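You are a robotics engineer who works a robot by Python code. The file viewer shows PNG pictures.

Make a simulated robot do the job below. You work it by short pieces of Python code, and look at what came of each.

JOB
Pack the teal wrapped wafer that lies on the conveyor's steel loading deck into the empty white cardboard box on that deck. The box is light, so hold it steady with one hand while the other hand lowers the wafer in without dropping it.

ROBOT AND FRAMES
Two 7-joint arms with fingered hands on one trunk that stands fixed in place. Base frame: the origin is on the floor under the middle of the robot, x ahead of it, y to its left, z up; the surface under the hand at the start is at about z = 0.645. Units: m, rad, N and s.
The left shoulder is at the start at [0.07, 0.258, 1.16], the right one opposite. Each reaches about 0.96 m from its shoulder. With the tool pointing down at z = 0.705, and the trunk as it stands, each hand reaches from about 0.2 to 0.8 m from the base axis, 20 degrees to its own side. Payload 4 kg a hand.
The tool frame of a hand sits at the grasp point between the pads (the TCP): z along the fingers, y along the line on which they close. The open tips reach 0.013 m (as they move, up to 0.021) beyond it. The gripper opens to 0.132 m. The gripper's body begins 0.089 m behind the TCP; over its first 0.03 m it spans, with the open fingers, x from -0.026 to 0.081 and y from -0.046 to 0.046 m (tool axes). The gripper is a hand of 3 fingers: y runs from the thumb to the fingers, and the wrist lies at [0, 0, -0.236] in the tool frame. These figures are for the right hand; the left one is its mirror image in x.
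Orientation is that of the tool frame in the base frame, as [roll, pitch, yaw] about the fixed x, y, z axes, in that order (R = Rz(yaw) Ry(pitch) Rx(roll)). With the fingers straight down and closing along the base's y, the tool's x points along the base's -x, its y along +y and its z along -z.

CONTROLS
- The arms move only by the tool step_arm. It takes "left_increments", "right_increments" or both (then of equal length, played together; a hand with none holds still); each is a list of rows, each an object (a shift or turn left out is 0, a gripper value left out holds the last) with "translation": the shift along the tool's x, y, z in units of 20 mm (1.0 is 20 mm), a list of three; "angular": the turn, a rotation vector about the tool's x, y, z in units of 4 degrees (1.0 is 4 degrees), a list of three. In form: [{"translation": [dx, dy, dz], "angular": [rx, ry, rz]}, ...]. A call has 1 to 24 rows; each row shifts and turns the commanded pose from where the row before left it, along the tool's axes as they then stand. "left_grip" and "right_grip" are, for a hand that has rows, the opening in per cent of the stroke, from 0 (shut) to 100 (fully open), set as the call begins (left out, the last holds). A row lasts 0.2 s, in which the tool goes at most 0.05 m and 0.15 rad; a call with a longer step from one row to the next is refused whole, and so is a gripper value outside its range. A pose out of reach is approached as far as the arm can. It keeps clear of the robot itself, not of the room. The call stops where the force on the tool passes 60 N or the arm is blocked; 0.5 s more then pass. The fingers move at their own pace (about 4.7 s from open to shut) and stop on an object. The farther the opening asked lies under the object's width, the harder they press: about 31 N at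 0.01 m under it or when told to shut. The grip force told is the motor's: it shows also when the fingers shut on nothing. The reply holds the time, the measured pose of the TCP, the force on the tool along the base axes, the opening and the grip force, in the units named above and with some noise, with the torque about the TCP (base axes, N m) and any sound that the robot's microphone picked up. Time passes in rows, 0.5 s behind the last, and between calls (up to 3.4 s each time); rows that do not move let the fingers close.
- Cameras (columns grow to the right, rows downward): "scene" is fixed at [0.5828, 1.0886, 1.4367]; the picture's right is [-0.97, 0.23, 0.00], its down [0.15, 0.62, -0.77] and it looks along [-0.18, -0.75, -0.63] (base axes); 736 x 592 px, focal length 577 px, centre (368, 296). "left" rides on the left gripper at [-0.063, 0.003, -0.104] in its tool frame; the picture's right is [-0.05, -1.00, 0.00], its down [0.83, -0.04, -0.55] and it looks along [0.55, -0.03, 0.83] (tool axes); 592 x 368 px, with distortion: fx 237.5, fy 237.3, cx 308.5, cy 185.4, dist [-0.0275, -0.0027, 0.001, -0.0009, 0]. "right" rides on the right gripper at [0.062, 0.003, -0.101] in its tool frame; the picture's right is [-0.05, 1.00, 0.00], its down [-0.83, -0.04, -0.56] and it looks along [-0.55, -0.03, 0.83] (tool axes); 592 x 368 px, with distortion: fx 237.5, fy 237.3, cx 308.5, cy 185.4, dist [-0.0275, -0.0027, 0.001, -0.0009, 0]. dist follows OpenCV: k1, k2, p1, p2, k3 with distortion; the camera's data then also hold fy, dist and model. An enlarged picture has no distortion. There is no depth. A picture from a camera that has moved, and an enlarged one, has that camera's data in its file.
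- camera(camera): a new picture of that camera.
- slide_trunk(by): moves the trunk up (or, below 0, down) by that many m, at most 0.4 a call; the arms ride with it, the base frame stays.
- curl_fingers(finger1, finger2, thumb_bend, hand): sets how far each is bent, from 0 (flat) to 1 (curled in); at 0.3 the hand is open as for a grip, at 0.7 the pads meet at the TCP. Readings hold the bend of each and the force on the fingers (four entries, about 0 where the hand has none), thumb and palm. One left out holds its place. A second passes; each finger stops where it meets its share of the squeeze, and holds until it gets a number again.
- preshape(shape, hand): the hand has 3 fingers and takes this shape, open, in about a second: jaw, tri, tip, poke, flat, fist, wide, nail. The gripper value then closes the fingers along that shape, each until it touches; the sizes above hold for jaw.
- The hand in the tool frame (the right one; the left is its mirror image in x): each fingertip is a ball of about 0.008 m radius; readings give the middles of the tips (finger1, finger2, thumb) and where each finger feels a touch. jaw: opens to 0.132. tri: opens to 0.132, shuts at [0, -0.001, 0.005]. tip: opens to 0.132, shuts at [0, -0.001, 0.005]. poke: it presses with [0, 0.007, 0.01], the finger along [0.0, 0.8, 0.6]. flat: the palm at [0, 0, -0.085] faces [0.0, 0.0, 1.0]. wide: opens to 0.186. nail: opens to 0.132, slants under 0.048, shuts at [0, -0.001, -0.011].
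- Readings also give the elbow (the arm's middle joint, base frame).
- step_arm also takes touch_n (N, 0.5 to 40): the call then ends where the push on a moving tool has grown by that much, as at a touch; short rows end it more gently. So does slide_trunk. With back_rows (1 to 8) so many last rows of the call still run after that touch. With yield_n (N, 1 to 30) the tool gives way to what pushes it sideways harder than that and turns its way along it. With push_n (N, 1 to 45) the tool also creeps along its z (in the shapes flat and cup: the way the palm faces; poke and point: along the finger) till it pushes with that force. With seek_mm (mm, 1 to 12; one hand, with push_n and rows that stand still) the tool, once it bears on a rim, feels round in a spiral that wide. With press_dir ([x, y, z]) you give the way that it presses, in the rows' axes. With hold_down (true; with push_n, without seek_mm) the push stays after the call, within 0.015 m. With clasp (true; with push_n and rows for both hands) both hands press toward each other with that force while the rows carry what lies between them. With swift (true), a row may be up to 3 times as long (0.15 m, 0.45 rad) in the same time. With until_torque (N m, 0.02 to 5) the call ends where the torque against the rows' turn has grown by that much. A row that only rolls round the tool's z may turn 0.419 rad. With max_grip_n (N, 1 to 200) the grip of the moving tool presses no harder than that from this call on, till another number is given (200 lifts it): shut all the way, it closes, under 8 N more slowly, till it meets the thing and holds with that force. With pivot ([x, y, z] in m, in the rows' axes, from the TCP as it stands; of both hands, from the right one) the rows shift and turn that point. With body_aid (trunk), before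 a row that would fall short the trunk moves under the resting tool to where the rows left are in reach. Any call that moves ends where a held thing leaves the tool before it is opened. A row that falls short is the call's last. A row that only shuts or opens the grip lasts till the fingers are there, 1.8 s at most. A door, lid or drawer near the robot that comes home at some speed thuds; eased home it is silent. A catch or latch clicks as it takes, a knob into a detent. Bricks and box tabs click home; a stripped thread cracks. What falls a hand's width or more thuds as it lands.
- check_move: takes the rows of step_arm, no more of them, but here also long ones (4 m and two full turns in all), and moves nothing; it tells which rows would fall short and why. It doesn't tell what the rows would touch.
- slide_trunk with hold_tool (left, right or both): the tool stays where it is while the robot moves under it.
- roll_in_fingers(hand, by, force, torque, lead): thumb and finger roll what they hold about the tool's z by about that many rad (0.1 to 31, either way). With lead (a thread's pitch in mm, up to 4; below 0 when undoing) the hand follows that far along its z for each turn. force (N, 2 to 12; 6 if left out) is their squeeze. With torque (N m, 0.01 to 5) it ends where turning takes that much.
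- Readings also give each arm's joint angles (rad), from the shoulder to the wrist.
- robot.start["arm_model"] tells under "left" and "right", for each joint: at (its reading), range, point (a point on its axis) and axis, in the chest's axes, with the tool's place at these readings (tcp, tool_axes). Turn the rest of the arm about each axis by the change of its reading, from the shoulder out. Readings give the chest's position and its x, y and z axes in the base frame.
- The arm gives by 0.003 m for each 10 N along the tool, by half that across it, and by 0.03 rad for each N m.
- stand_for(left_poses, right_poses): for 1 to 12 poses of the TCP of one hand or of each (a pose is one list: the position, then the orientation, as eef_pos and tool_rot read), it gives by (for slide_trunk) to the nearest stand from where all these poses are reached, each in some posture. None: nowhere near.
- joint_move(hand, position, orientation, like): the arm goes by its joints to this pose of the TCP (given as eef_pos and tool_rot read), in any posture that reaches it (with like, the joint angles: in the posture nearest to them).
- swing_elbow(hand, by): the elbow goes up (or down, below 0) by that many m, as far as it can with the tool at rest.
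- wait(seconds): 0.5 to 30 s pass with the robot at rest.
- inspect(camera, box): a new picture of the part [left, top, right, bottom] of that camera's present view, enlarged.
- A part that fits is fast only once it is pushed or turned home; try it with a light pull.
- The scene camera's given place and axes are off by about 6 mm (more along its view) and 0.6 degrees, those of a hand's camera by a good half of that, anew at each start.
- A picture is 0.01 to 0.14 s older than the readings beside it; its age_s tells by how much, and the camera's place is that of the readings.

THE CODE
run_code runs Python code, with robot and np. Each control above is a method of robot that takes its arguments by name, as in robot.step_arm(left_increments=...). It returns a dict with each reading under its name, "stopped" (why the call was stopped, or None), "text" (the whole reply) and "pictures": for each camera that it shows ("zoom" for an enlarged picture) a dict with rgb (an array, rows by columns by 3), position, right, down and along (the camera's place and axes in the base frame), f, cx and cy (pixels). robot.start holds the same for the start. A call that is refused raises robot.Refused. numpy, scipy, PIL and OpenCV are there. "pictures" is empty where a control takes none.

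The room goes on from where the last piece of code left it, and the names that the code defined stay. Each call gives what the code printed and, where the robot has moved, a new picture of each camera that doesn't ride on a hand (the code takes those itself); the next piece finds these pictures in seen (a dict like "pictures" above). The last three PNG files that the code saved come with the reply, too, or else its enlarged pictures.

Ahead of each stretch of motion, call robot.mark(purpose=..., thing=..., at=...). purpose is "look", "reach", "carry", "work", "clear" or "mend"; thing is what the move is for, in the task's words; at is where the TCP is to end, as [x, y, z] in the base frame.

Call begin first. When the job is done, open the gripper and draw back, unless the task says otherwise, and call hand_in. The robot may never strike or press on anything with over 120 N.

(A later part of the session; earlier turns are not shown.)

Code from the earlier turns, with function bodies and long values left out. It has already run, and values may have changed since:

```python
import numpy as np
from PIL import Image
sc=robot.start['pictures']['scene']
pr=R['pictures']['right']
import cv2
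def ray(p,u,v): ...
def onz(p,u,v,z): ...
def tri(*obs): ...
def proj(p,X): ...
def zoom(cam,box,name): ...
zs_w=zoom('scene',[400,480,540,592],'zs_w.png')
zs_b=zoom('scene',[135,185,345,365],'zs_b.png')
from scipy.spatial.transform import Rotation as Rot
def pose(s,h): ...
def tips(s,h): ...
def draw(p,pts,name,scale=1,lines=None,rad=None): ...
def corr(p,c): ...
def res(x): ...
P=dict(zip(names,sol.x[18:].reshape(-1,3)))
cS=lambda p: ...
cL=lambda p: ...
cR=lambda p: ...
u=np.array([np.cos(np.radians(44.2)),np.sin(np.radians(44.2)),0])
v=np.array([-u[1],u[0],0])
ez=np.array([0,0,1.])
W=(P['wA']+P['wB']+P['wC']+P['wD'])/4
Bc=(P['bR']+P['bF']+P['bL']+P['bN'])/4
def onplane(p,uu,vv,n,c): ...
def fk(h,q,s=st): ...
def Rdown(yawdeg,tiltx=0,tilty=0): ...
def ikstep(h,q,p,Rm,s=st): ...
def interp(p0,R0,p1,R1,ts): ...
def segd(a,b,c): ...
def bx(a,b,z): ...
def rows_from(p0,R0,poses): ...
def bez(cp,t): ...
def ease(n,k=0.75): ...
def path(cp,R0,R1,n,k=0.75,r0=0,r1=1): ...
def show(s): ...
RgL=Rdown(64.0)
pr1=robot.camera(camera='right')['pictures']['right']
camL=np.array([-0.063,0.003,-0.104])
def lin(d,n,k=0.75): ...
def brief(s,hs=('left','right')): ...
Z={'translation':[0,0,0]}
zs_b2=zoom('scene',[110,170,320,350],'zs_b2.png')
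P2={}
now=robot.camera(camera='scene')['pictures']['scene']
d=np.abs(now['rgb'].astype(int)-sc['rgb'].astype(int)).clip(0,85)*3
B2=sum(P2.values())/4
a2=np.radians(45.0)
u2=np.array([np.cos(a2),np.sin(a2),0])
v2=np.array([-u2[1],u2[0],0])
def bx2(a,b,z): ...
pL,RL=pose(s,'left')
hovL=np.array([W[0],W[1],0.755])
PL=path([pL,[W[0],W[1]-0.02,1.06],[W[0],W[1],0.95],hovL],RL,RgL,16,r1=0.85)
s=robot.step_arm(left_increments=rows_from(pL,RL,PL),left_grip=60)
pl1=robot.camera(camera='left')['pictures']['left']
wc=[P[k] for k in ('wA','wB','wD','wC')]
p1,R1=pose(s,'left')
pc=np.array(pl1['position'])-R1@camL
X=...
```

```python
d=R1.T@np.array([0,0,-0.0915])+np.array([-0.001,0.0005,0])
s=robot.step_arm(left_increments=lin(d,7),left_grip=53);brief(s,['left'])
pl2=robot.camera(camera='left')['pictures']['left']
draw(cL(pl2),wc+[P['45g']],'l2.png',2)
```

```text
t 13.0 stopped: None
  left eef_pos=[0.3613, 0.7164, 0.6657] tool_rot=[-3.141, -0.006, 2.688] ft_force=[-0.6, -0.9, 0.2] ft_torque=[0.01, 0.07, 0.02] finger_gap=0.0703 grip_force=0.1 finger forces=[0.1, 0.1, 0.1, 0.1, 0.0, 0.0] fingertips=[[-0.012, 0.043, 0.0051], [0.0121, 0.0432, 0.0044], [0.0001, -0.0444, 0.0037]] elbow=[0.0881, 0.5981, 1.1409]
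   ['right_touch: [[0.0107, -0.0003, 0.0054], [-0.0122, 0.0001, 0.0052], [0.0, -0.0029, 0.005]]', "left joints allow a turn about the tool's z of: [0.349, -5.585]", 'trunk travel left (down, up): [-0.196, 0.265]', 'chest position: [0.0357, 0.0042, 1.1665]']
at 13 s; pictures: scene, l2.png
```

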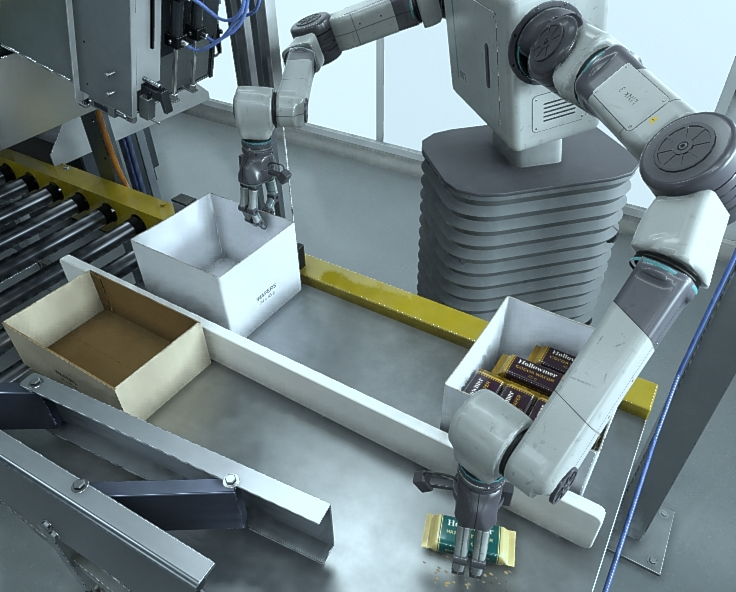

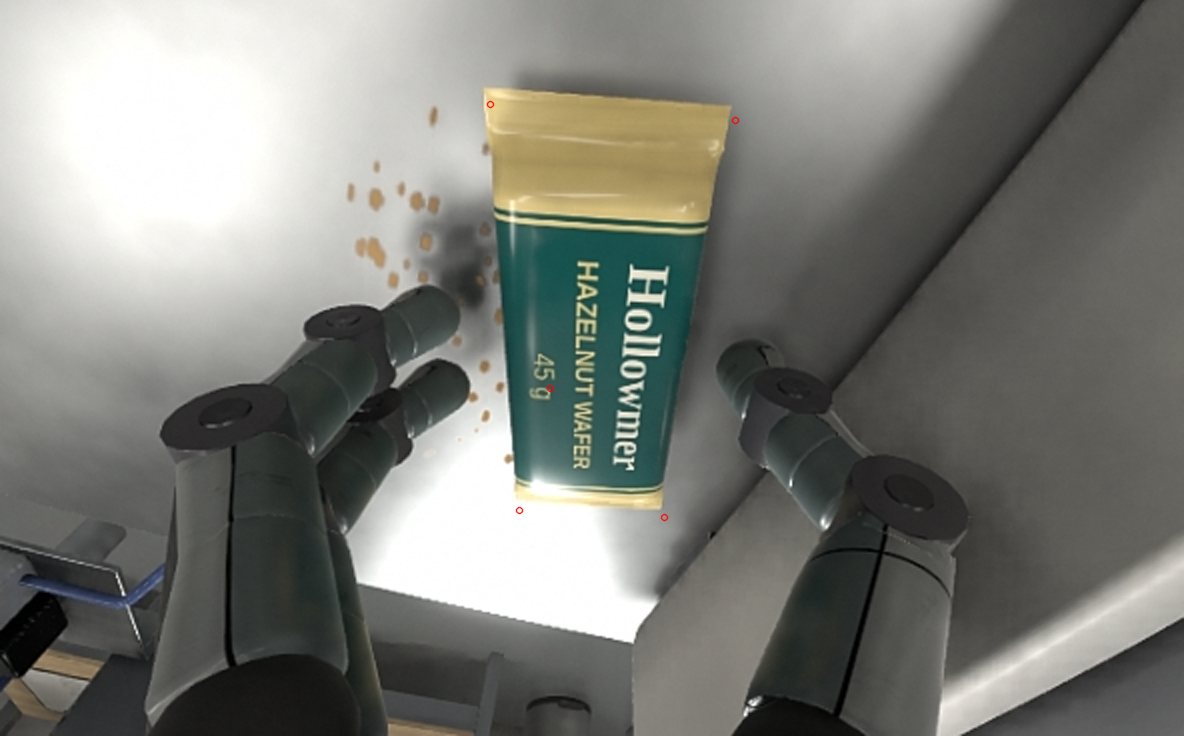

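```python
s=robot.step_arm(left_increments=[{'translation':[-0.04,-0.04,0.11]}]+[Z]*4,left_grip=0,max_grip_n=6);brief(s)
pl3=robot.camera(camera='left')['pictures']['left']
draw(cL(pl3),[],'l3.png',2)
sG=s
```

```text
t 14.5 stopped: None
  left eef_pos=[0.3619, 0.7145, 0.6636] tool_rot=[-3.141, -0.006, 2.688] ft_force=[0.6, -0.1, 0.0] ft_torque=[0.0, -0.02, 0.03] finger_gap=0.0456 grip_force=5.7 finger forces=[2.4, 2.6, 0.0, 0.0, 4.9, 0.0] fingertips=[[-0.0124, 0.0321, 0.004], [0.0125, 0.0324, 0.0044], [0.0, -0.0318, 0.0042]] elbow=[0.0926, 0.5983, 1.1368]
  right eef_pos=[0.5778, 0.0127, 0.7952] tool_rot=[3.033, 0.0, 2.347] ft_force=[-0.3, -0.3, 0.1] ft_torque=[-0.01, 0.03, 0.03] finger_gap=0.0 grip_force=7.5 finger forces=[4.0, 3.1, 0.0, 0.0, 7.4, 0.0] fingertips=[[0.0117, 0.0059, 0.0061], [-0.0121, 0.0061, 0.0062], [0.0, -0.0101, 0.0036]] elbow=[0.38, -0.3456, 1.0546]
   ['left_mean force: [0.02, 0.08, 0.21]', 'left_touch: [[-0.0112, 0.0248, 0.0054], [0.0117, 0.0247, 0.0052], [-0.0001, -0.0243, 0.0059]]', 'right_mean force: [-0.35, 0.16, 0.24]', 'right_touch: [[0.0112, 0.0006, 0.0053], [-0.013, 0.0009, 0.0042], [0.0002, -0.0029, 0.0052]]', "left joints allow a turn about the tool's z of: [0.349, -5.411]", 'trunk travel left (down, up): [-0.196, 0.265]', 'chest position: [0.0357, 0.0042, 1.1665]']
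at 14 s; pictures: scene, l3.png
```

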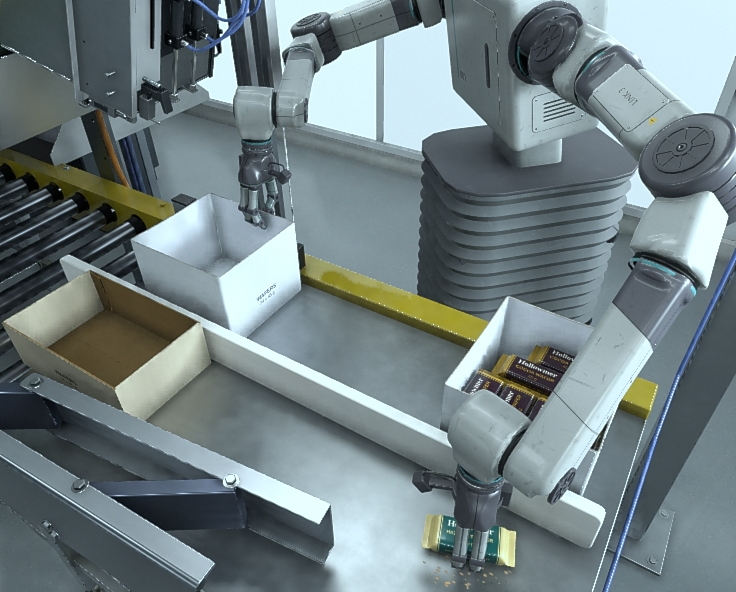

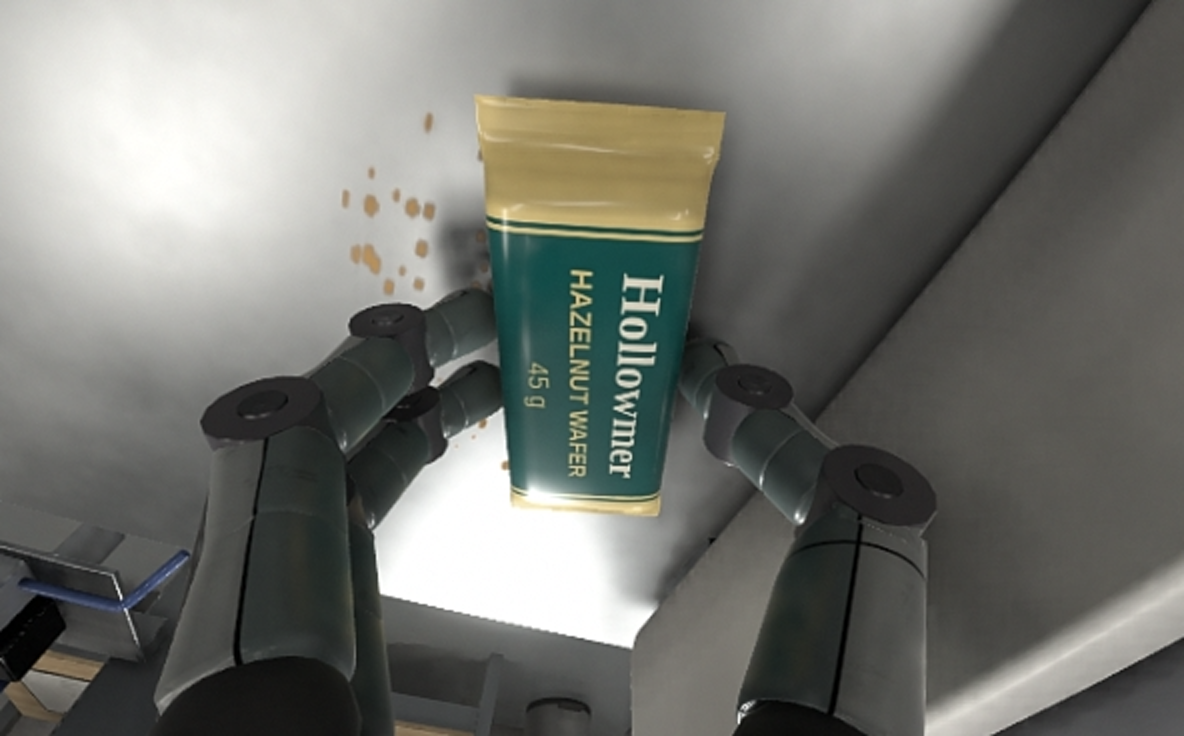

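```python
im=pr['rgb'][170:368,0:300]
Image.fromarray(im).resize((1200,792),Image.LANCZOS).save('m1.png')
zm=zoom('scene',[0,0,250,200],'m2.png')
# epipolar traces of machine corners in the first right picture
im=cv2.resize(np.ascontiguousarray(pr['rgb']),None,fx=2,fy=2,interpolation=cv2.INTER_CUBIC)
im=np.vstack([im,np.zeros((200,1184,3),np.uint8)])
for o,col in [((160,122),(255,0,0)),((213,76),(0,255,0)),((209,98),(0,255,255)),((53,165),(255,0,255)),((80,105),(255,255,0))]:
    oo,dd=ray(cS(sc),*o)
    for t in np.arange(0.7,2.3,0.1):
        X=oo+dd*t/(dd@sc['along']);q=proj(cR(pr),X)*2
        cv2.circle(im,(int(q[0]),int(q[1])),3,col,-1);cv2.putText(im,f'{t:.1f}',(int(q[0])+3,int(q[1])-3),0,0.4,col,1)
Image.fromarray(im).save('m3.png')
```

```text
m2.png (592, 736, 3) {'position': array([0.5828, 1.0886, 1.4367]), 'right': array([-0.9729,  0.2311,  0.    ]), 'down': array([ 0.1462,  0.6157, -0.7743]), 'along': array([-0.1789, -0.7533, -0.6328]), 'f': 1697.8, 'cx': 1083.4, 'cy': 871.4, 'age_s': 0.028}
at 14 s; pictures: m1.png, m2.png, m3.png
```

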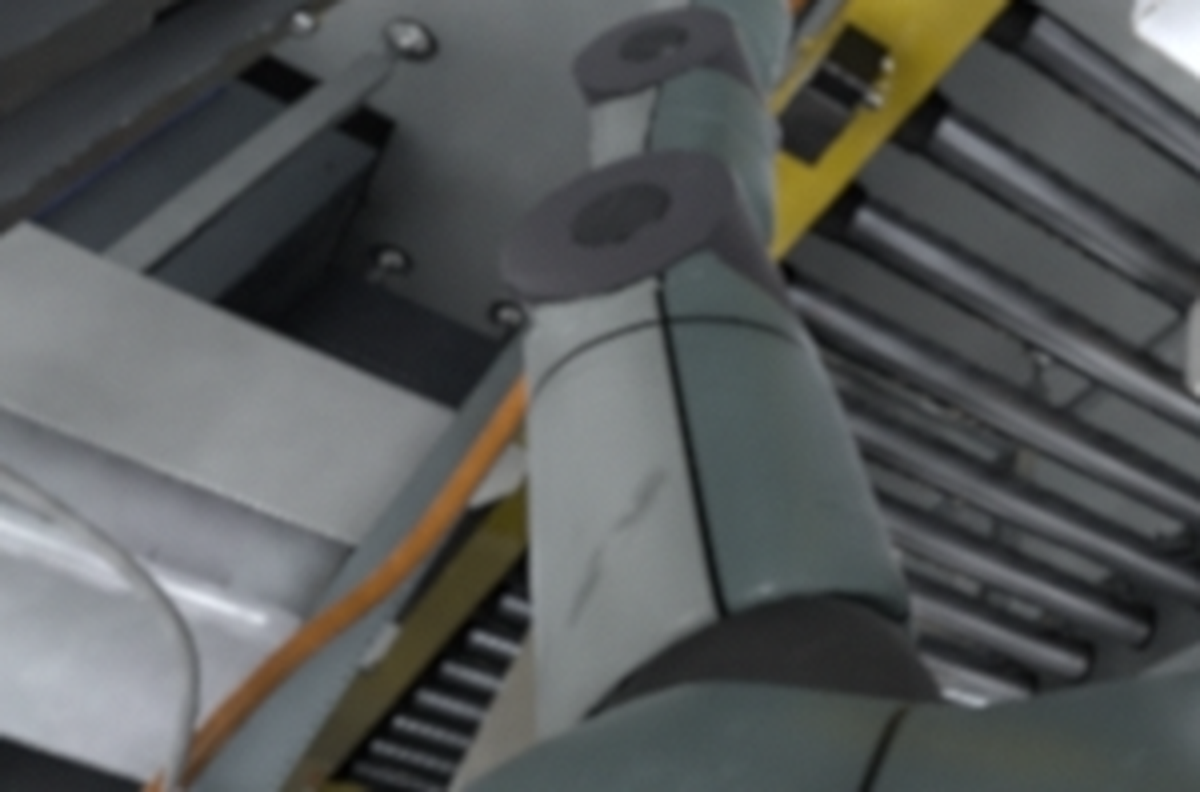

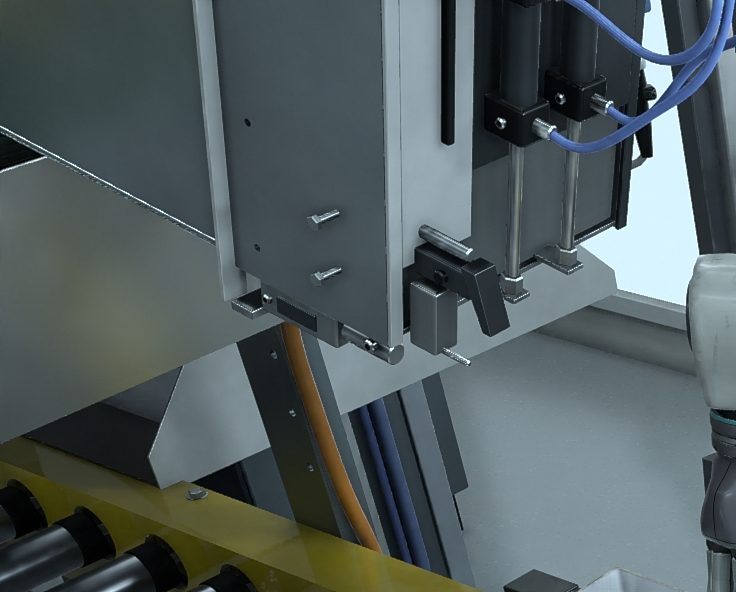

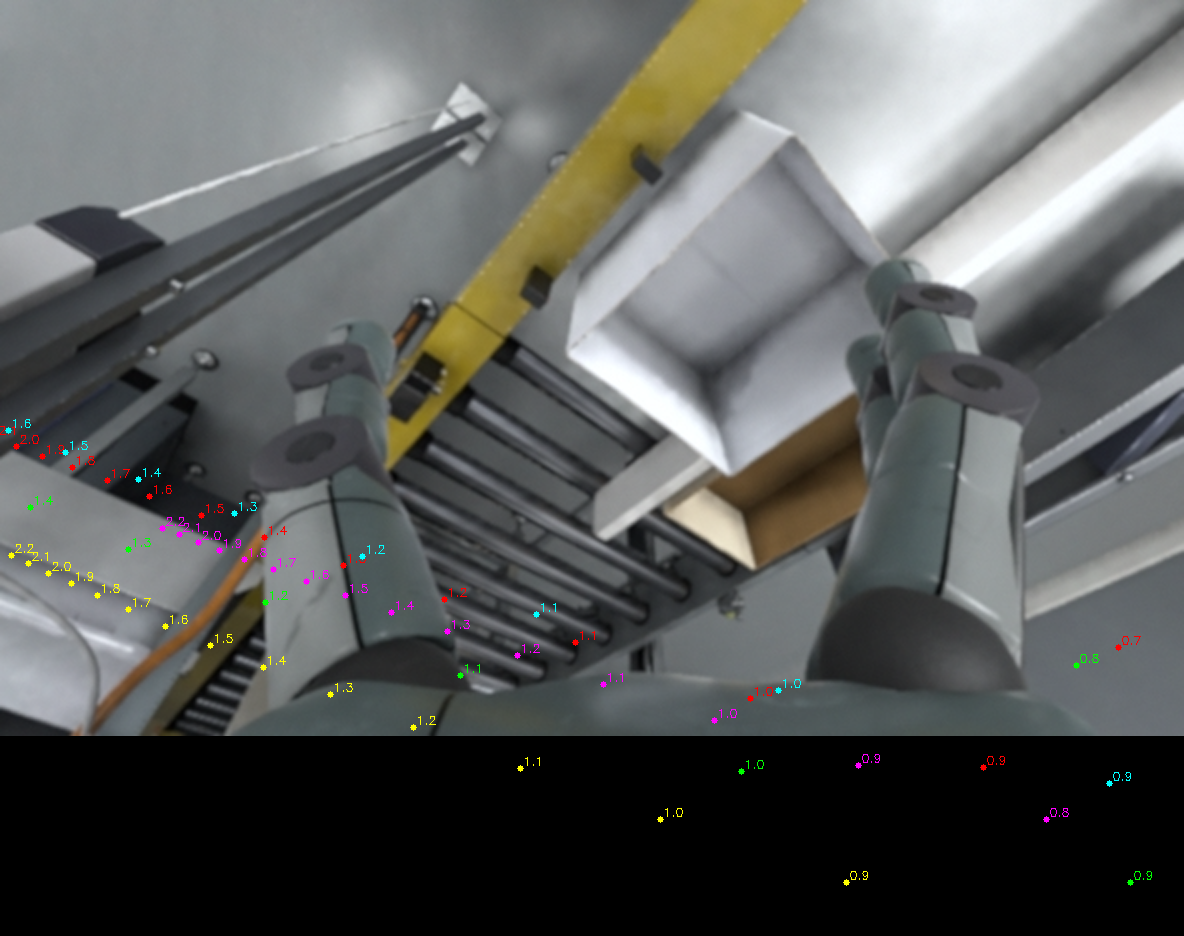

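```python
from scipy.interpolate import CubicSpline, PchipInterpolator
sil=np.array([(-50,-200),(-50,20),(0,45),(73,83),(79,107),(95,108),(133,124),(160,124),(173,113),(180,100),(198,91),(213,78),(222,52),(250,20),(264,0),(264,-200)],np.float32)
scc=cS(sc)
def cone_clear(X,r):
    q=proj(scc,X);dep=(X-scc['position'])@scc['along']
    return -cv2.pointPolygonTest(sil,(float(q[0]),float(q[1])),True)*dep/scc['f']*0.93-r
def left_spheres(q,p,Rm,ss):
    _,_,J=fk('left',q,ss);w=p-0.236*Rm[:,2];f=J[5]-J[4];f/=np.linalg.norm(f)
    ax=np.cross(f,Rm[:,2]);ax/=np.linalg.norm(ax)
    sp=[(w,.046),(w+.075*ax,.042),(w+.04*Rm[:,2],.042),(w+.09*Rm[:,2],.04),(w+.125*Rm[:,2],.046),(p+Rm@[-.068,0,-.11],.024)]
    sp+=[(w+ax*.07*(1-t/.3)-f*t,.04) for t in (.05,.1,.15,.2,.25)]+[(J[3],.06)]
    return sp
def hand_pts(p,Rm,wafer=True,k=0.046):
    L_=[((x,y,-.052),.012) for x,y in ((.012,k),(-.012,k),(0,-k))]+[((x,y,.005),.009) for x,y in ((.012,.043),(-.012,.043),(0,-.043))]+[((.04,0,-.125),.012)]
    if wafer:L_+=[((x,y,zz),0) for x in(-.064,-.03,0,.03,.064) for y in(-.026,.026) for zz in(-.008,.018)]
    return [(p+Rm@np.array(c),r) for c,r in L_]
def boxd(X,c,h):
    d=np.abs(X-c)-h;return np.linalg.norm(np.maximum(d,0))+min(d.max(),0)
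def wall_clear(X,r):
    Y=np.array([(X-B2)@u2,(X-B2)@v2,X[2]])
    return min([boxd(Y,np.array([sg*.108,0,.731]),np.array([.002,.118,.086])) for sg in(1,-1)]+[boxd(Y,np.array([0,sg*.117,.731]),np.array([.109,.002,.086])) for sg in(1,-1)])-r
Fc=(P['f2']+P['f4'])/2
def other_clear(X,r):
    Y=np.array([X@u,X@v,X[2]])
    return min(boxd(Y,np.array([Fc@u,Fc@v,.733]),np.array([.118,.11,.089])),boxd(Y,np.array([.676,-.15,.69]),np.array([.009,.57,.045])))-r
pRr,RRr=pose(s,'right')
rsp=[(pRr+RRr@np.array(c),r) for c,r in [((0,0,-.236),.046),((0,0,-.19),.042),((0,0,-.15),.04),((0,0,-.11),.046),((.068,0,-.11),.024),((.012,.036,-.052),.012),((-.012,.036,-.052),.012),((.075,-.02,-.236),.042)]]
def evalpath(PL,ss,wafer=True):
    q=ss['left_joint angles']
    for p,Rm in PL:
        q=ikstep('left',q,p,Rm,ss);sp=left_spheres(q,p,Rm,ss);hp=hand_pts(p,Rm,wafer)
        print(np.round([(p-B2)@u2,(p-B2)@v2,p[2]],3),'tilt %4.1f'%np.degrees(np.arccos(-Rm[2,2])),'cone %.3f wall %.3f other %.3f right %.3f'%(min(cone_clear(*x) for x in sp),min(wall_clear(*x) for x in sp+hp),min(other_clear(*x) for x in sp+hp),min(np.linalg.norm(a-b)-r-r2 for a,r in sp+hp for b,r2 in rsp)),sp[-1][0].round(2),q[[4,5,6]].round(2))
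def spline_path(WP,n,k=0.6):
    # WP rows: x,y,z,yaw,tiltx,tilty
    WP=np.array(WP,float);t=np.r_[0,np.cumsum(np.linalg.norm(np.diff(WP[:,:3],axis=0),axis=1))]
    f=PchipInterpolator(t,WP);tt=np.linspace(0,t[-1],600);Q=f(tt);sl=np.r_[0,np.cumsum(np.linalg.norm(np.diff(Q[:,:3],axis=0),axis=1))]
    out=[]
    for e in ease(n,k):
        w=f(np.interp(e*sl[-1],sl,tt));out.append((w[:3],Rdown(*w[3:])))
    return out
print(Rdown(45,0,-35)[:,2],-v2, Rdown(45,8,0)[:,2])
p0,R0=pose(s,'left')
WP=[[*p0,64,0,0],[*(p0+[0.002,0.001,.06]),64,0,0],[*(p0+.004*u-.03*v+[0,0,.135]),62,0,-3],[*(p0-.03*u-.14*v+[0,0,.21]),57,1,-14],[*bx2(.09,.33,.905),50,4,-29],[*bx2(.028,.13,.90),45,6,-36],[*bx2(.018,.06,.892),45,6,-37],[*bx2(.016,.012,.868),45,6,-37]]
PA=spline_path(WP,24,0.6)
evalpath(PA,s)
WPB=[WP[-1],[*bx2(.016,.0,.82),45,5,-34],[*bx2(.017,.002,.76),45,2.5,-22],[*bx2(.018,.008,.71),45,0.3,-6],[*bx2(.018,.01,.683),45,0,0]]
PB=spline_path(WPB,12,0.6)
print();evalpath(PA[::2]+[PA[-1]]+PB,s)
ra=rows_from(p0,R0,PA);print(max(np.linalg.norm(r['translation']) for r in ra)*.02,max(np.linalg.norm(r['angular']) for r in ra)*4)
print(robot.check_move(left_increments=ra)['text'])
print(robot.check_move(left_increments=rows_from(p0,R0,PA[2::3]+PB+[(bx2(.018,.01,.663),Rdown(45))]))['text'])
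```

```text
[ 0.40557979 -0.40557979 -0.81915204] [ 0.70710678 -0.70710678 -0.        ] [-0.09841024 -0.09841024 -0.99026807]
[0.237 0.68  0.681] tilt  0.0 cone 0.421 wall 0.495 other 0.018 right 0.602 [0.09 0.6  1.15] [-1.22  0.88 -2.54]
[0.238 0.679 0.702] tilt  0.0 cone 0.403 wall 0.495 other 0.024 right 0.599 [0.08 0.6  1.16] [-1.23  0.91 -2.53]
[0.239 0.678 0.729] tilt  0.0 cone 0.380 wall 0.494 other 0.025 right 0.595 [0.07 0.6  1.17] [-1.24  0.96 -2.51]
[0.24  0.671 0.758] tilt  0.8 cone 0.354 wall 0.490 other 0.031 right 0.588 [0.07 0.6  1.18] [-1.25  1.   -2.5 ]
[0.241 0.656 0.788] tilt  2.3 cone 0.325 wall 0.482 other 0.046 right 0.576 [0.06 0.6  1.2 ] [-1.25  1.04 -2.5 ]
[0.238 0.633 0.818] tilt  4.7 cone 0.297 wall 0.461 other 0.056 right 0.559 [0.05 0.6  1.2 ] [-1.24  1.07 -2.49]
[0.229 0.603 0.842] tilt  7.8 cone 0.272 wall 0.429 other 0.050 right 0.531 [0.04 0.6  1.21] [-1.21  1.08 -2.47]
[0.217 0.569 0.862] tilt 11.3 cone 0.251 wall 0.394 other 0.047 right 0.493 [0.04 0.6  1.22] [-1.19  1.07 -2.45]
[0.201 0.531 0.876] tilt 14.8 cone 0.235 wall 0.355 other 0.039 right 0.451 [0.04 0.6  1.22] [-1.18  1.05 -2.41]
[0.181 0.491 0.886] tilt 18.2 cone 0.221 wall 0.316 other 0.047 right 0.407 [0.04 0.6  1.21] [-1.17  1.02 -2.37]
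[0.158 0.452 0.893] tilt 21.3 cone 0.210 wall 0.279 other 0.082 right 0.361 [0.04 0.6  1.21] [-1.18  0.99 -2.31]
[0.134 0.413 0.9  ] tilt 24.2 cone 0.199 wall 0.244 other 0.117 right 0.316 [0.05 0.6  1.2 ] [-1.2   0.96 -2.24]
[0.111 0.373 0.903] tilt 26.9 cone 0.187 wall 0.212 other 0.123 right 0.271 [0.07 0.6  1.19] [-1.25  0.94 -2.16]
[0.091 0.332 0.905] tilt 29.2 cone 0.169 wall 0.180 other 0.126 right 0.228 [0.09 0.6  1.17] [-1.31  0.94 -2.08]
[0.074 0.29  0.905] tilt 31.1 cone 0.148 wall 0.149 other 0.128 right 0.188 [0.12 0.6  1.14] [-1.39  0.96 -2.  ]
[0.059 0.249 0.904] tilt 32.9 cone 0.128 wall 0.123 other 0.132 right 0.152 [0.15 0.59 1.11] [-1.46  0.99 -1.94]
[0.047 0.208 0.903] tilt 34.3 cone 0.110 wall 0.101 other 0.135 right 0.124 [0.18 0.58 1.09] [-1.52  1.01 -1.89]
[0.037 0.17  0.902] tilt 35.5 cone 0.092 wall 0.078 other 0.138 right 0.100 [0.21 0.56 1.07] [-1.58  1.03 -1.86]
[0.029 0.134 0.9  ] tilt 36.4 cone 0.075 wall 0.056 other 0.141 right 0.076 [0.24 0.54 1.06] [-1.64  1.05 -1.82]
[0.023 0.101 0.898] tilt 37.0 cone 0.061 wall 0.033 other 0.142 right 0.065 [0.26 0.52 1.05] [-1.68  1.05 -1.79]
[0.019 0.071 0.894] tilt 37.4 cone 0.049 wall 0.023 other 0.141 right 0.048 [0.28 0.5  1.04] [-1.72  1.05 -1.78]
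[0.017 0.045 0.887] tilt 37.4 cone 0.038 wall 0.034 other 0.138 right 0.040 [0.3  0.48 1.04] [-1.75  1.05 -1.78]
[0.016 0.026 0.877] tilt 37.4 cone 0.036 wall 0.043 other 0.131 right 0.035 [0.31 0.47 1.03] [-1.76  1.04 -1.79]
[0.016 0.012 0.868] tilt 37.4 cone 0.037 wall 0.050 other 0.125 right 0.032 [0.32 0.45 1.03] [-1.78  1.03 -1.8 ]

[0.237 0.68  0.681] tilt  0.0 cone 0.421 wall 0.495 other 0.018 right 0.602 [0.09 0.6  1.15] [-1.22  0.88 -2.54]
[0.239 0.678 0.729] tilt  0.0 cone 0.380 wall 0.494 other 0.025 right 0.595 [0.07 0.6  1.17] [-1.24  0.96 -2.51]
[0.241 0.656 0.788] tilt  2.3 cone 0.325 wall 0.482 other 0.046 right 0.576 [0.06 0.6  1.2 ] [-1.25  1.04 -2.5 ]
[0.229 0.603 0.842] tilt  7.8 cone 0.272 wall 0.429 other 0.050 right 0.531 [0.04 0.6  1.21] [-1.22  1.08 -2.47]
[0.201 0.531 0.876] tilt 14.8 cone 0.235 wall 0.355 other 0.039 right 0.451 [0.04 0.6  1.22] [-1.18  1.05 -2.41]
[0.158 0.452 0.893] tilt 21.3 cone 0.210 wall 0.279 other 0.082 right 0.361 [0.04 0.6  1.21] [-1.18  0.99 -2.31]
[0.111 0.373 0.903] tilt 26.9 cone 0.187 wall 0.212 other 0.123 right 0.271 [0.07 0.6  1.19] [-1.25  0.94 -2.16]
[0.074 0.29  0.905] tilt 31.1 cone 0.148 wall 0.149 other 0.128 right 0.188 [0.12 0.6  1.14] [-1.39  0.96 -2.  ]
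[0.047 0.208 0.903] tilt 34.3 cone 0.110 wall 0.101 other 0.135 right 0.124 [0.18 0.58 1.09] [-1.53  1.02 -1.89]
[0.029 0.134 0.9  ] tilt 36.4 cone 0.075 wall 0.056 other 0.141 right 0.076 [0.24 0.54 1.06] [-1.65  1.06 -1.82]
[0.019 0.071 0.894] tilt 37.4 cone 0.049 wall 0.023 other 0.141 right 0.048 [0.28 0.5  1.04] [-1.73  1.06 -1.78]
[0.016 0.026 0.877] tilt 37.4 cone 0.037 wall 0.043 other 0.131 right 0.035 [0.31 0.46 1.03] [-1.78  1.05 -1.79]
[0.016 0.012 0.868] tilt 37.4 cone 0.037 wall 0.050 other 0.125 right 0.032 [0.32 0.45 1.02] [-1.79  1.04 -1.81]
[0.016 0.009 0.86 ] tilt 37.3 cone 0.042 wall 0.047 other 0.120 right 0.030 [0.32 0.45 1.02] [-1.8   1.03 -1.81]
[0.016 0.005 0.848] tilt 36.7 cone 0.047 wall 0.042 other 0.114 right 0.030 [0.32 0.44 1.02] [-1.81  1.02 -1.82]
[0.016 0.001 0.833] tilt 35.6 cone 0.054 wall 0.039 other 0.106 right 0.034 [0.32 0.44 1.01] [-1.83  1.02 -1.82]
[0.016 0.    0.816] tilt 33.9 cone 0.062 wall 0.039 other 0.094 right 0.029 [0.33 0.43 1.01] [-1.85  1.02 -1.82]
[0.016 0.    0.796] tilt 30.7 cone 0.067 wall 0.031 other 0.083 right 0.028 [0.33 0.42 1.01] [-1.87  1.04 -1.8 ]
[0.017 0.001 0.776] tilt 26.2 cone 0.069 wall 0.029 other 0.074 right 0.033 [0.34 0.41 1.01] [-1.9   1.09 -1.79]
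[0.017 0.002 0.756] tilt 21.1 cone 0.072 wall 0.029 other 0.069 right 0.040 [0.35 0.39 1.01] [-1.93  1.14 -1.78]
[0.018 0.005 0.737] tilt 14.8 cone 0.073 wall 0.029 other 0.067 right 0.039 [0.36 0.37 1.02] [-1.95  1.21 -1.78]
[0.018 0.007 0.719] tilt  8.7 cone 0.076 wall 0.030 other 0.067 right 0.040 [0.37 0.34 1.02] [-1.97  1.28 -1.79]
[0.018 0.009 0.704] tilt  4.4 cone 0.080 wall 0.030 other 0.064 right 0.043 [0.38 0.32 1.02] [-1.98  1.31 -1.82]
[0.018 0.009 0.691] tilt  1.7 cone 0.085 wall 0.030 other 0.061 right 0.044 [0.38 0.3  1.02] [-1.99  1.33 -1.85]
[0.018 0.01  0.683] tilt  0.0 cone 0.089 wall 0.030 other 0.061 right 0.045 [0.38 0.29 1.02] [-2.    1.33 -1.87]
0.046436925971025986 3.8851669971726
every row is in reach
left fingertips at the last pose, as now bent (base frame): [[0.71, 0.099, 0.871], [0.696, 0.113, 0.856], [0.655, 0.064, 0.869]]
every row is in reach
left fingertips at the last pose, as now bent (base frame): [[0.712, 0.102, 0.66], [0.695, 0.119, 0.66], [0.659, 0.065, 0.661]]
at 14 s; pictures: scene
```

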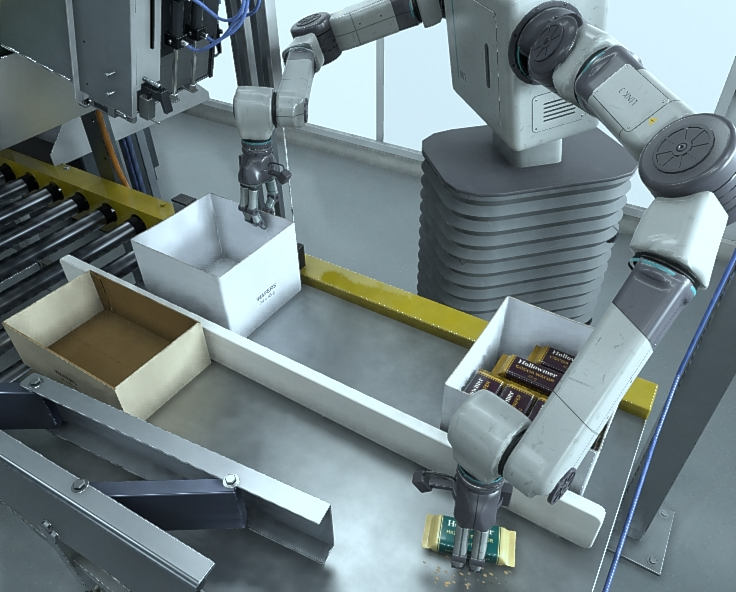

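```python
put=bx2(.018,.01,.665)
robot.mark(purpose='carry',thing='teal wrapped wafer',at=[float(x) for x in put])
WP=[[*p0,64,0,0],[*(p0+[0.002,0.001,.06]),64,0,0],[*(p0+.004*u-.03*v+[0,0,.135]),62,0,-3],[*(p0-.03*u-.14*v+[0,0,.21]),57,1,-14],[*bx2(.09,.33,.905),50,4,-28],[*bx2(.029,.13,.903),45,6,-34],[*bx2(.02,.06,.895),45,6,-35],[*bx2(.018,.012,.87),45,6,-35]]
PA=spline_path(WP,24,0.7)
ra=rows_from(p0,R0,PA);print(max(np.linalg.norm(r['translation']) for r in ra)*.02)
s=robot.step_arm(left_increments=ra);brief(s);print(PA[-1][0],Rot.from_matrix(PA[-1][1]).as_euler('xyz'))
pl4=robot.camera(camera='left')['pictures']['left']
rim2=[P2[k] for k in ('bR','bF','bL','bN')]
draw(cL(pl4),rim2+[put],'l4.png',2)
z=robot.inspect(camera='scene',box=[90,60,400,350])['pictures']['zoom']
draw(cS(z),rim2,'s4.png')
```

```text
0.04821617518747368
t 19.8 stopped: None
  left eef_pos=[0.6787, 0.0903, 0.8725] tool_rot=[-3.038, 0.616, 2.353] ft_force=[0.7, -0.1, -0.9] ft_torque=[0.0, 0.01, -0.02] finger_gap=0.0448 grip_force=5.7 finger forces=[2.8, 2.7, 0.1, 0.1, 5.4, 0.0] fingertips=[[-0.0122, 0.031, 0.0058], [0.0125, 0.0324, 0.0044], [-0.001, -0.0309, 0.0041]] elbow=[0.3211, 0.4557, 1.0392]
  right eef_pos=[0.5774, 0.0127, 0.7953] tool_rot=[3.033, 0.002, 2.347] ft_force=[-0.1, 0.3, -0.2] ft_torque=[0.0, 0.0, 0.0] finger_gap=0.0 grip_force=7.0 finger forces=[4.4, 2.6, 0.0, 0.0, 6.7, 0.0] fingertips=[[0.0117, 0.0059, 0.0061], [-0.0121, 0.0061, 0.0062], [0.0, -0.0101, 0.0036]] elbow=[0.382, -0.3509, 1.0484]
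   ['left_touch: [[-0.0117, 0.0249, 0.0065], [0.0114, 0.0248, 0.0058], [-0.0004, -0.0253, 0.0056]]', 'right_touch: [[0.0102, 0.0004, 0.0053], [-0.0132, 0.0, 0.0051], [-0.0002, -0.0023, 0.005]]', "left joints allow a turn about the tool's z of: [1.222, -4.887]", 'trunk travel left (down, up): [-0.196, 0.265]', 'chest position: [0.0371, 0.0022, 1.1655]']
[0.67888748 0.08791237 0.87      ] [-3.0368729   0.61086524  2.35619449]
at 20 s; pictures: scene, l4.png, s4.png
```

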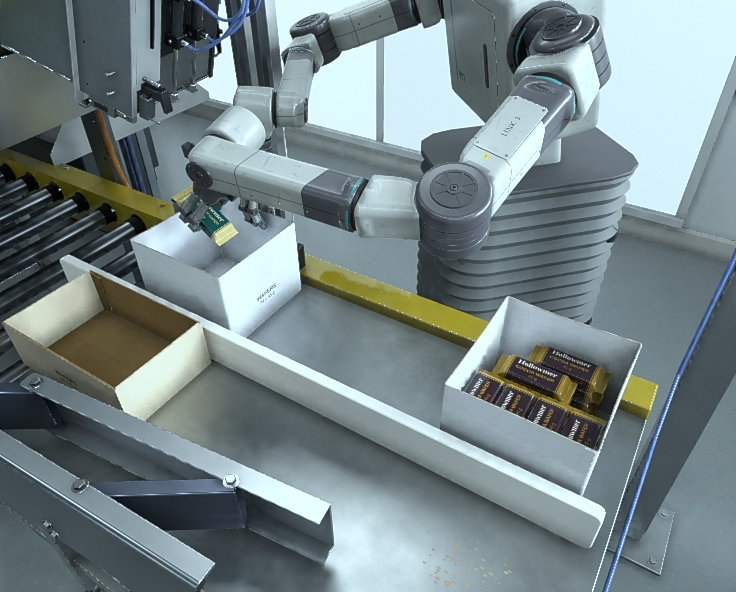

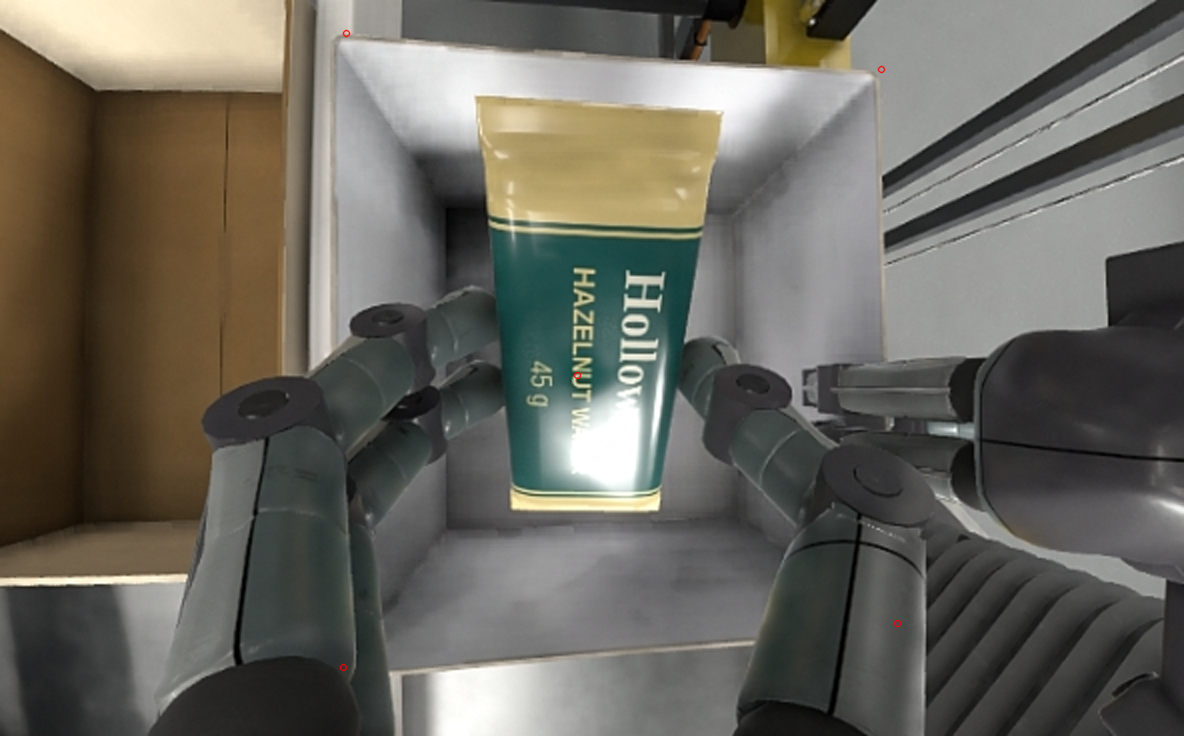

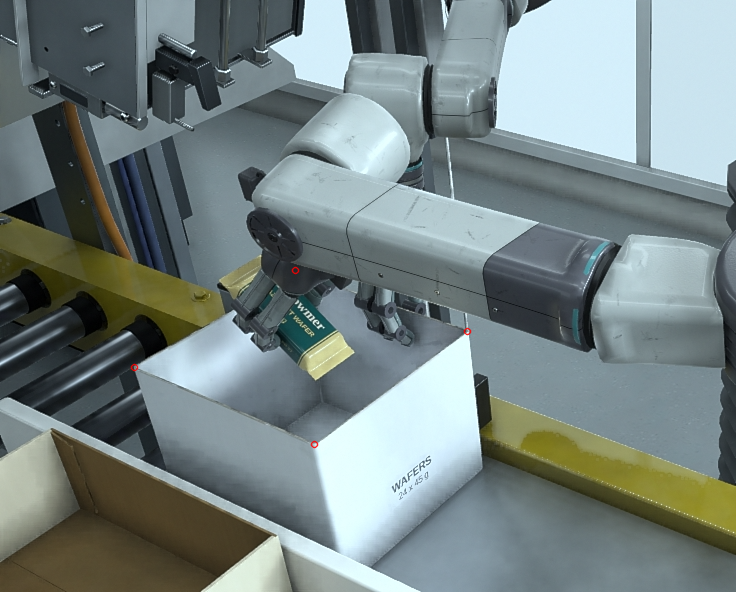

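```python
p0,R0=pose(s,'left')
WPB=[[*p0,45,6,-35.3],[*bx2(.018,.002,.82),45,5,-32],[*bx2(.018,.003,.76),45,2.5,-21],[*bx2(.018,.008,.71),45,0.3,-6],[*bx2(.018,.01,.679),45,0,0.3]]
PB=spline_path(WPB,12,0.6)
s=robot.step_arm(left_increments=rows_from(p0,R0,PB));brief(s)
pl5=robot.camera(camera='left')['pictures']['left']
if s['stopped'] is None and np.linalg.norm(s['left_ft_force'])<2.5:
    n=int(np.ceil((s['left_eef_pos'][2]-0.005-0.661)/0.0012))
    s=robot.step_arm(left_increments=[{'translation':[0,0,.15]},{'translation':[0,0,.1]}]+[{'translation':[0,0,.06]}]*n,touch_n=1.8);brief(s)
pl6=robot.camera(camera='left')['pictures']['left'];pr6=robot.camera(camera='right')['pictures']['right']
draw(pl6,[],'l6.png',2);draw(pr6,[],'r6.png',2)
```

```text
t 23.3 stopped: None
  left eef_pos=[0.6807, 0.0852, 0.6764] tool_rot=[3.14, -0.004, 2.357] ft_force=[0.7, 0.1, -0.4] ft_torque=[0.01, 0.02, -0.03] finger_gap=0.0448 grip_force=5.7 finger forces=[2.7, 2.8, 0.0, 0.0, 5.3, 0.1] fingertips=[[-0.0122, 0.031, 0.0058], [0.0125, 0.0324, 0.0044], [-0.001, -0.0309, 0.0041]] elbow=[0.3781, 0.2914, 1.0222]
  right eef_pos=[0.5777, 0.0125, 0.7955] tool_rot=[3.033, 0.002, 2.348] ft_force=[0.5, -0.3, -0.1] ft_torque=[-0.02, 0.02, 0.0] finger_gap=0.0 grip_force=7.3 finger forces=[4.3, 2.7, 0.0, 0.1, 7.1, 0.0] fingertips=[[0.0117, 0.0059, 0.0061], [-0.0121, 0.0061, 0.0062], [0.0, -0.0101, 0.0036]] elbow=[0.3826, -0.3495, 1.0543]
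   ['left_touch: [[-0.0122, 0.0245, 0.006], [0.0115, 0.0254, 0.0057], [0.0, -0.0252, 0.005]]', 'right_touch: [[0.011, 0.0002, 0.0056], [-0.0121, -0.0001, 0.0054], [-0.0001, -0.003, 0.0051]]', "left joints allow a turn about the tool's z of: [1.047, -4.887]", 'trunk travel left (down, up): [-0.196, 0.265]', 'chest position: [0.0355, 0.001, 1.1668]']
t 25.4 stopped: stopped in row 8 (left hand): the force on the tool changed by as much as was asked; the commanded pose now lies on the row's line, as far along as the tool got
  left eef_pos=[0.6809, 0.0856, 0.6692] tool_rot=[3.14, -0.006, 2.357] ft_force=[-1.2, 0.4, 0.5] ft_torque=[0.01, 0.03, -0.02] finger_gap=0.0452 grip_force=6.1 finger forces=[2.7, 2.8, 0.0, 0.0, 5.8, 0.0] fingertips=[[-0.0122, 0.031, 0.0058], [0.0125, 0.0324, 0.0044], [-0.001, -0.0309, 0.0041]] elbow=[0.3809, 0.282, 1.0183]
  right eef_pos=[0.5771, 0.0136, 0.7944] tool_rot=[3.036, -0.001, 2.348] ft_force=[0.5, 0.9, 0.3] ft_torque=[0.01, -0.01, -0.02] finger_gap=0.0 grip_force=7.1 finger forces=[4.4, 2.9, 0.0, 0.0, 6.9, 0.0] fingertips=[[0.0117, 0.0059, 0.0061], [-0.0121, 0.0061, 0.0062], [0.0, -0.0101, 0.0036]] elbow=[0.3826, -0.3495, 1.0543]
   ['left_touch: [[-0.0108, 0.025, 0.005], [0.0123, 0.0247, 0.0063], [-0.0002, -0.0247, 0.0063]]', 'right_touch: [[0.0107, -0.0004, 0.0053], [-0.0123, -0.0002, 0.0062], [0.0, -0.0034, 0.0054]]', "left joints allow a turn about the tool's z of: [1.047, -4.887]", 'trunk travel left (down, up): [-0.196, 0.265]', 'chest position: [0.0355, 0.0008, 1.1667]', "stopped in row 8 (left hand): the force on the tool changed by as much as was asked; the commanded pose now lies on the row's line, as far along as the tool got"]
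at 25 s; pictures: scene, l6.png, r6.png
```

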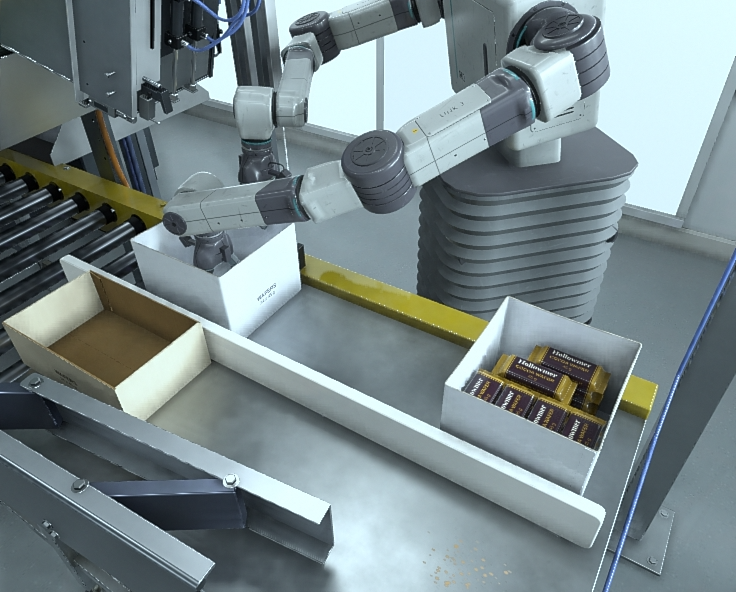

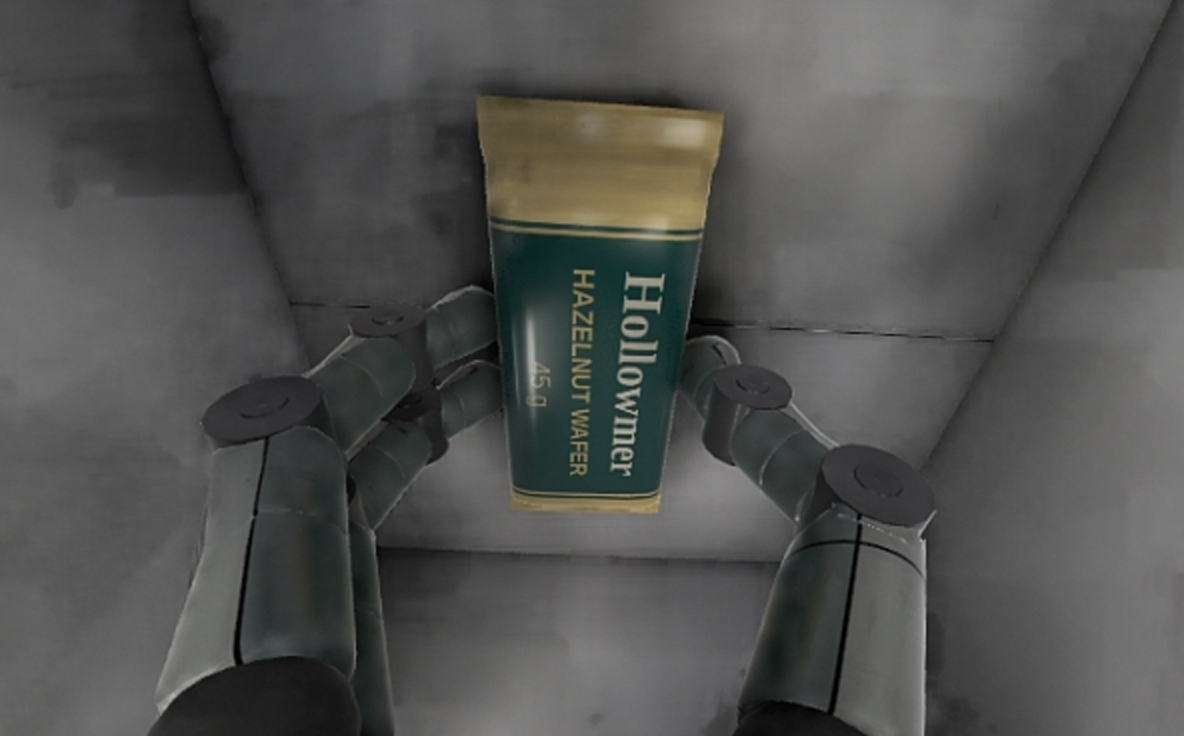

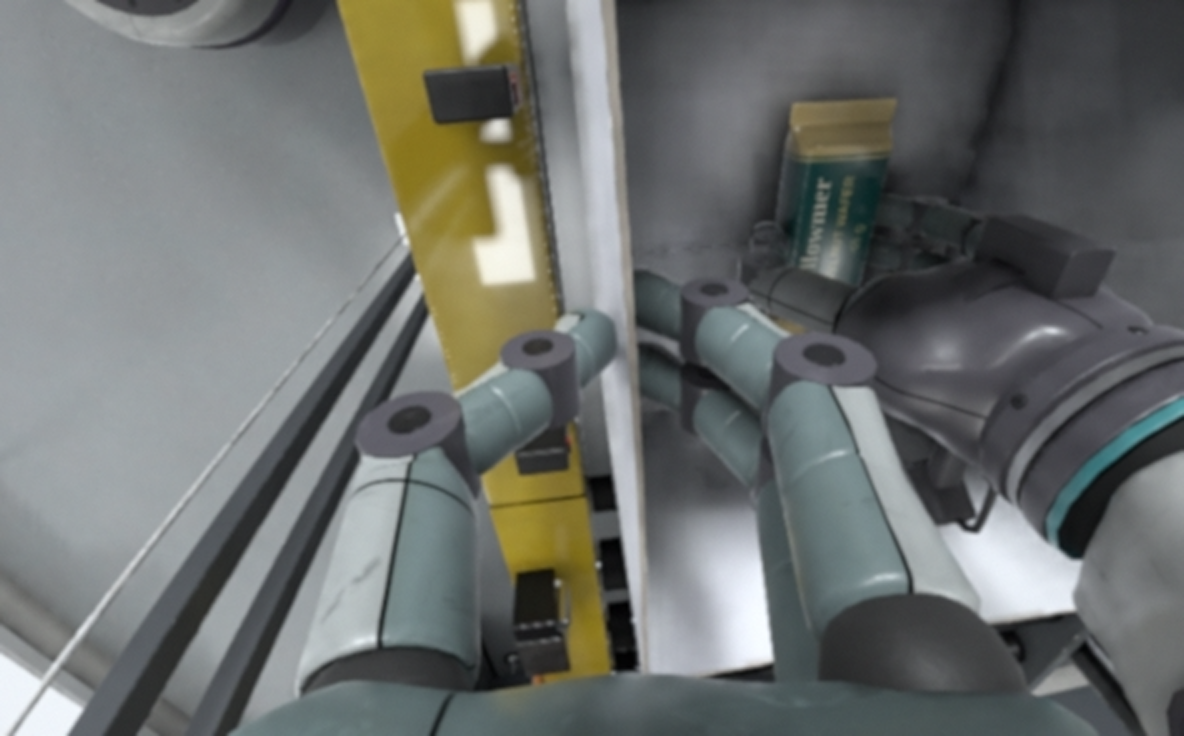

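```python
p1,R1=pose(s,'left');pc=np.array(pl6['position'])-R1@camL;print(pc, np.array(pl3['position'])-pose(sG,'left')[1]@camL, np.array(pl5['position'])-R1@camL)
for dz in (0.016,0.018,0.02,0.022,0.025):
    A=onz(cL(pl6),291/2,303/2,pc[2]-dz);B_=onz(cL(pl6),996/2,339/2,pc[2]-dz);Cc=onz(cL(pl6),590/2,555/2,pc[2]-dz)
    print(dz,np.linalg.norm(A-B_).round(4),((A-pc)@u2).round(4),((B_-pc)@u2).round(4),((Cc-(A+B_)/2)@v2).round(4))
Image.fromarray(np.vstack([pl5['rgb'],pl6['rgb']])).resize((1184,1472)).save('cmp.png')
```

```text
[0.68177302 0.08464611 0.66727522] [0.36226918 0.71442735 0.66188167] [0.68057302 0.08654611 0.67697522]
0.016 0.2078 0.0901 -0.1177 0.1121
0.018 0.2112 0.0916 -0.1197 0.1139
0.02 0.2147 0.093 -0.1216 0.1157
0.022 0.2181 0.0945 -0.1235 0.1176
0.025 0.2232 0.0967 -0.1265 0.1203
at 25 s; pictures: cmp.png
```

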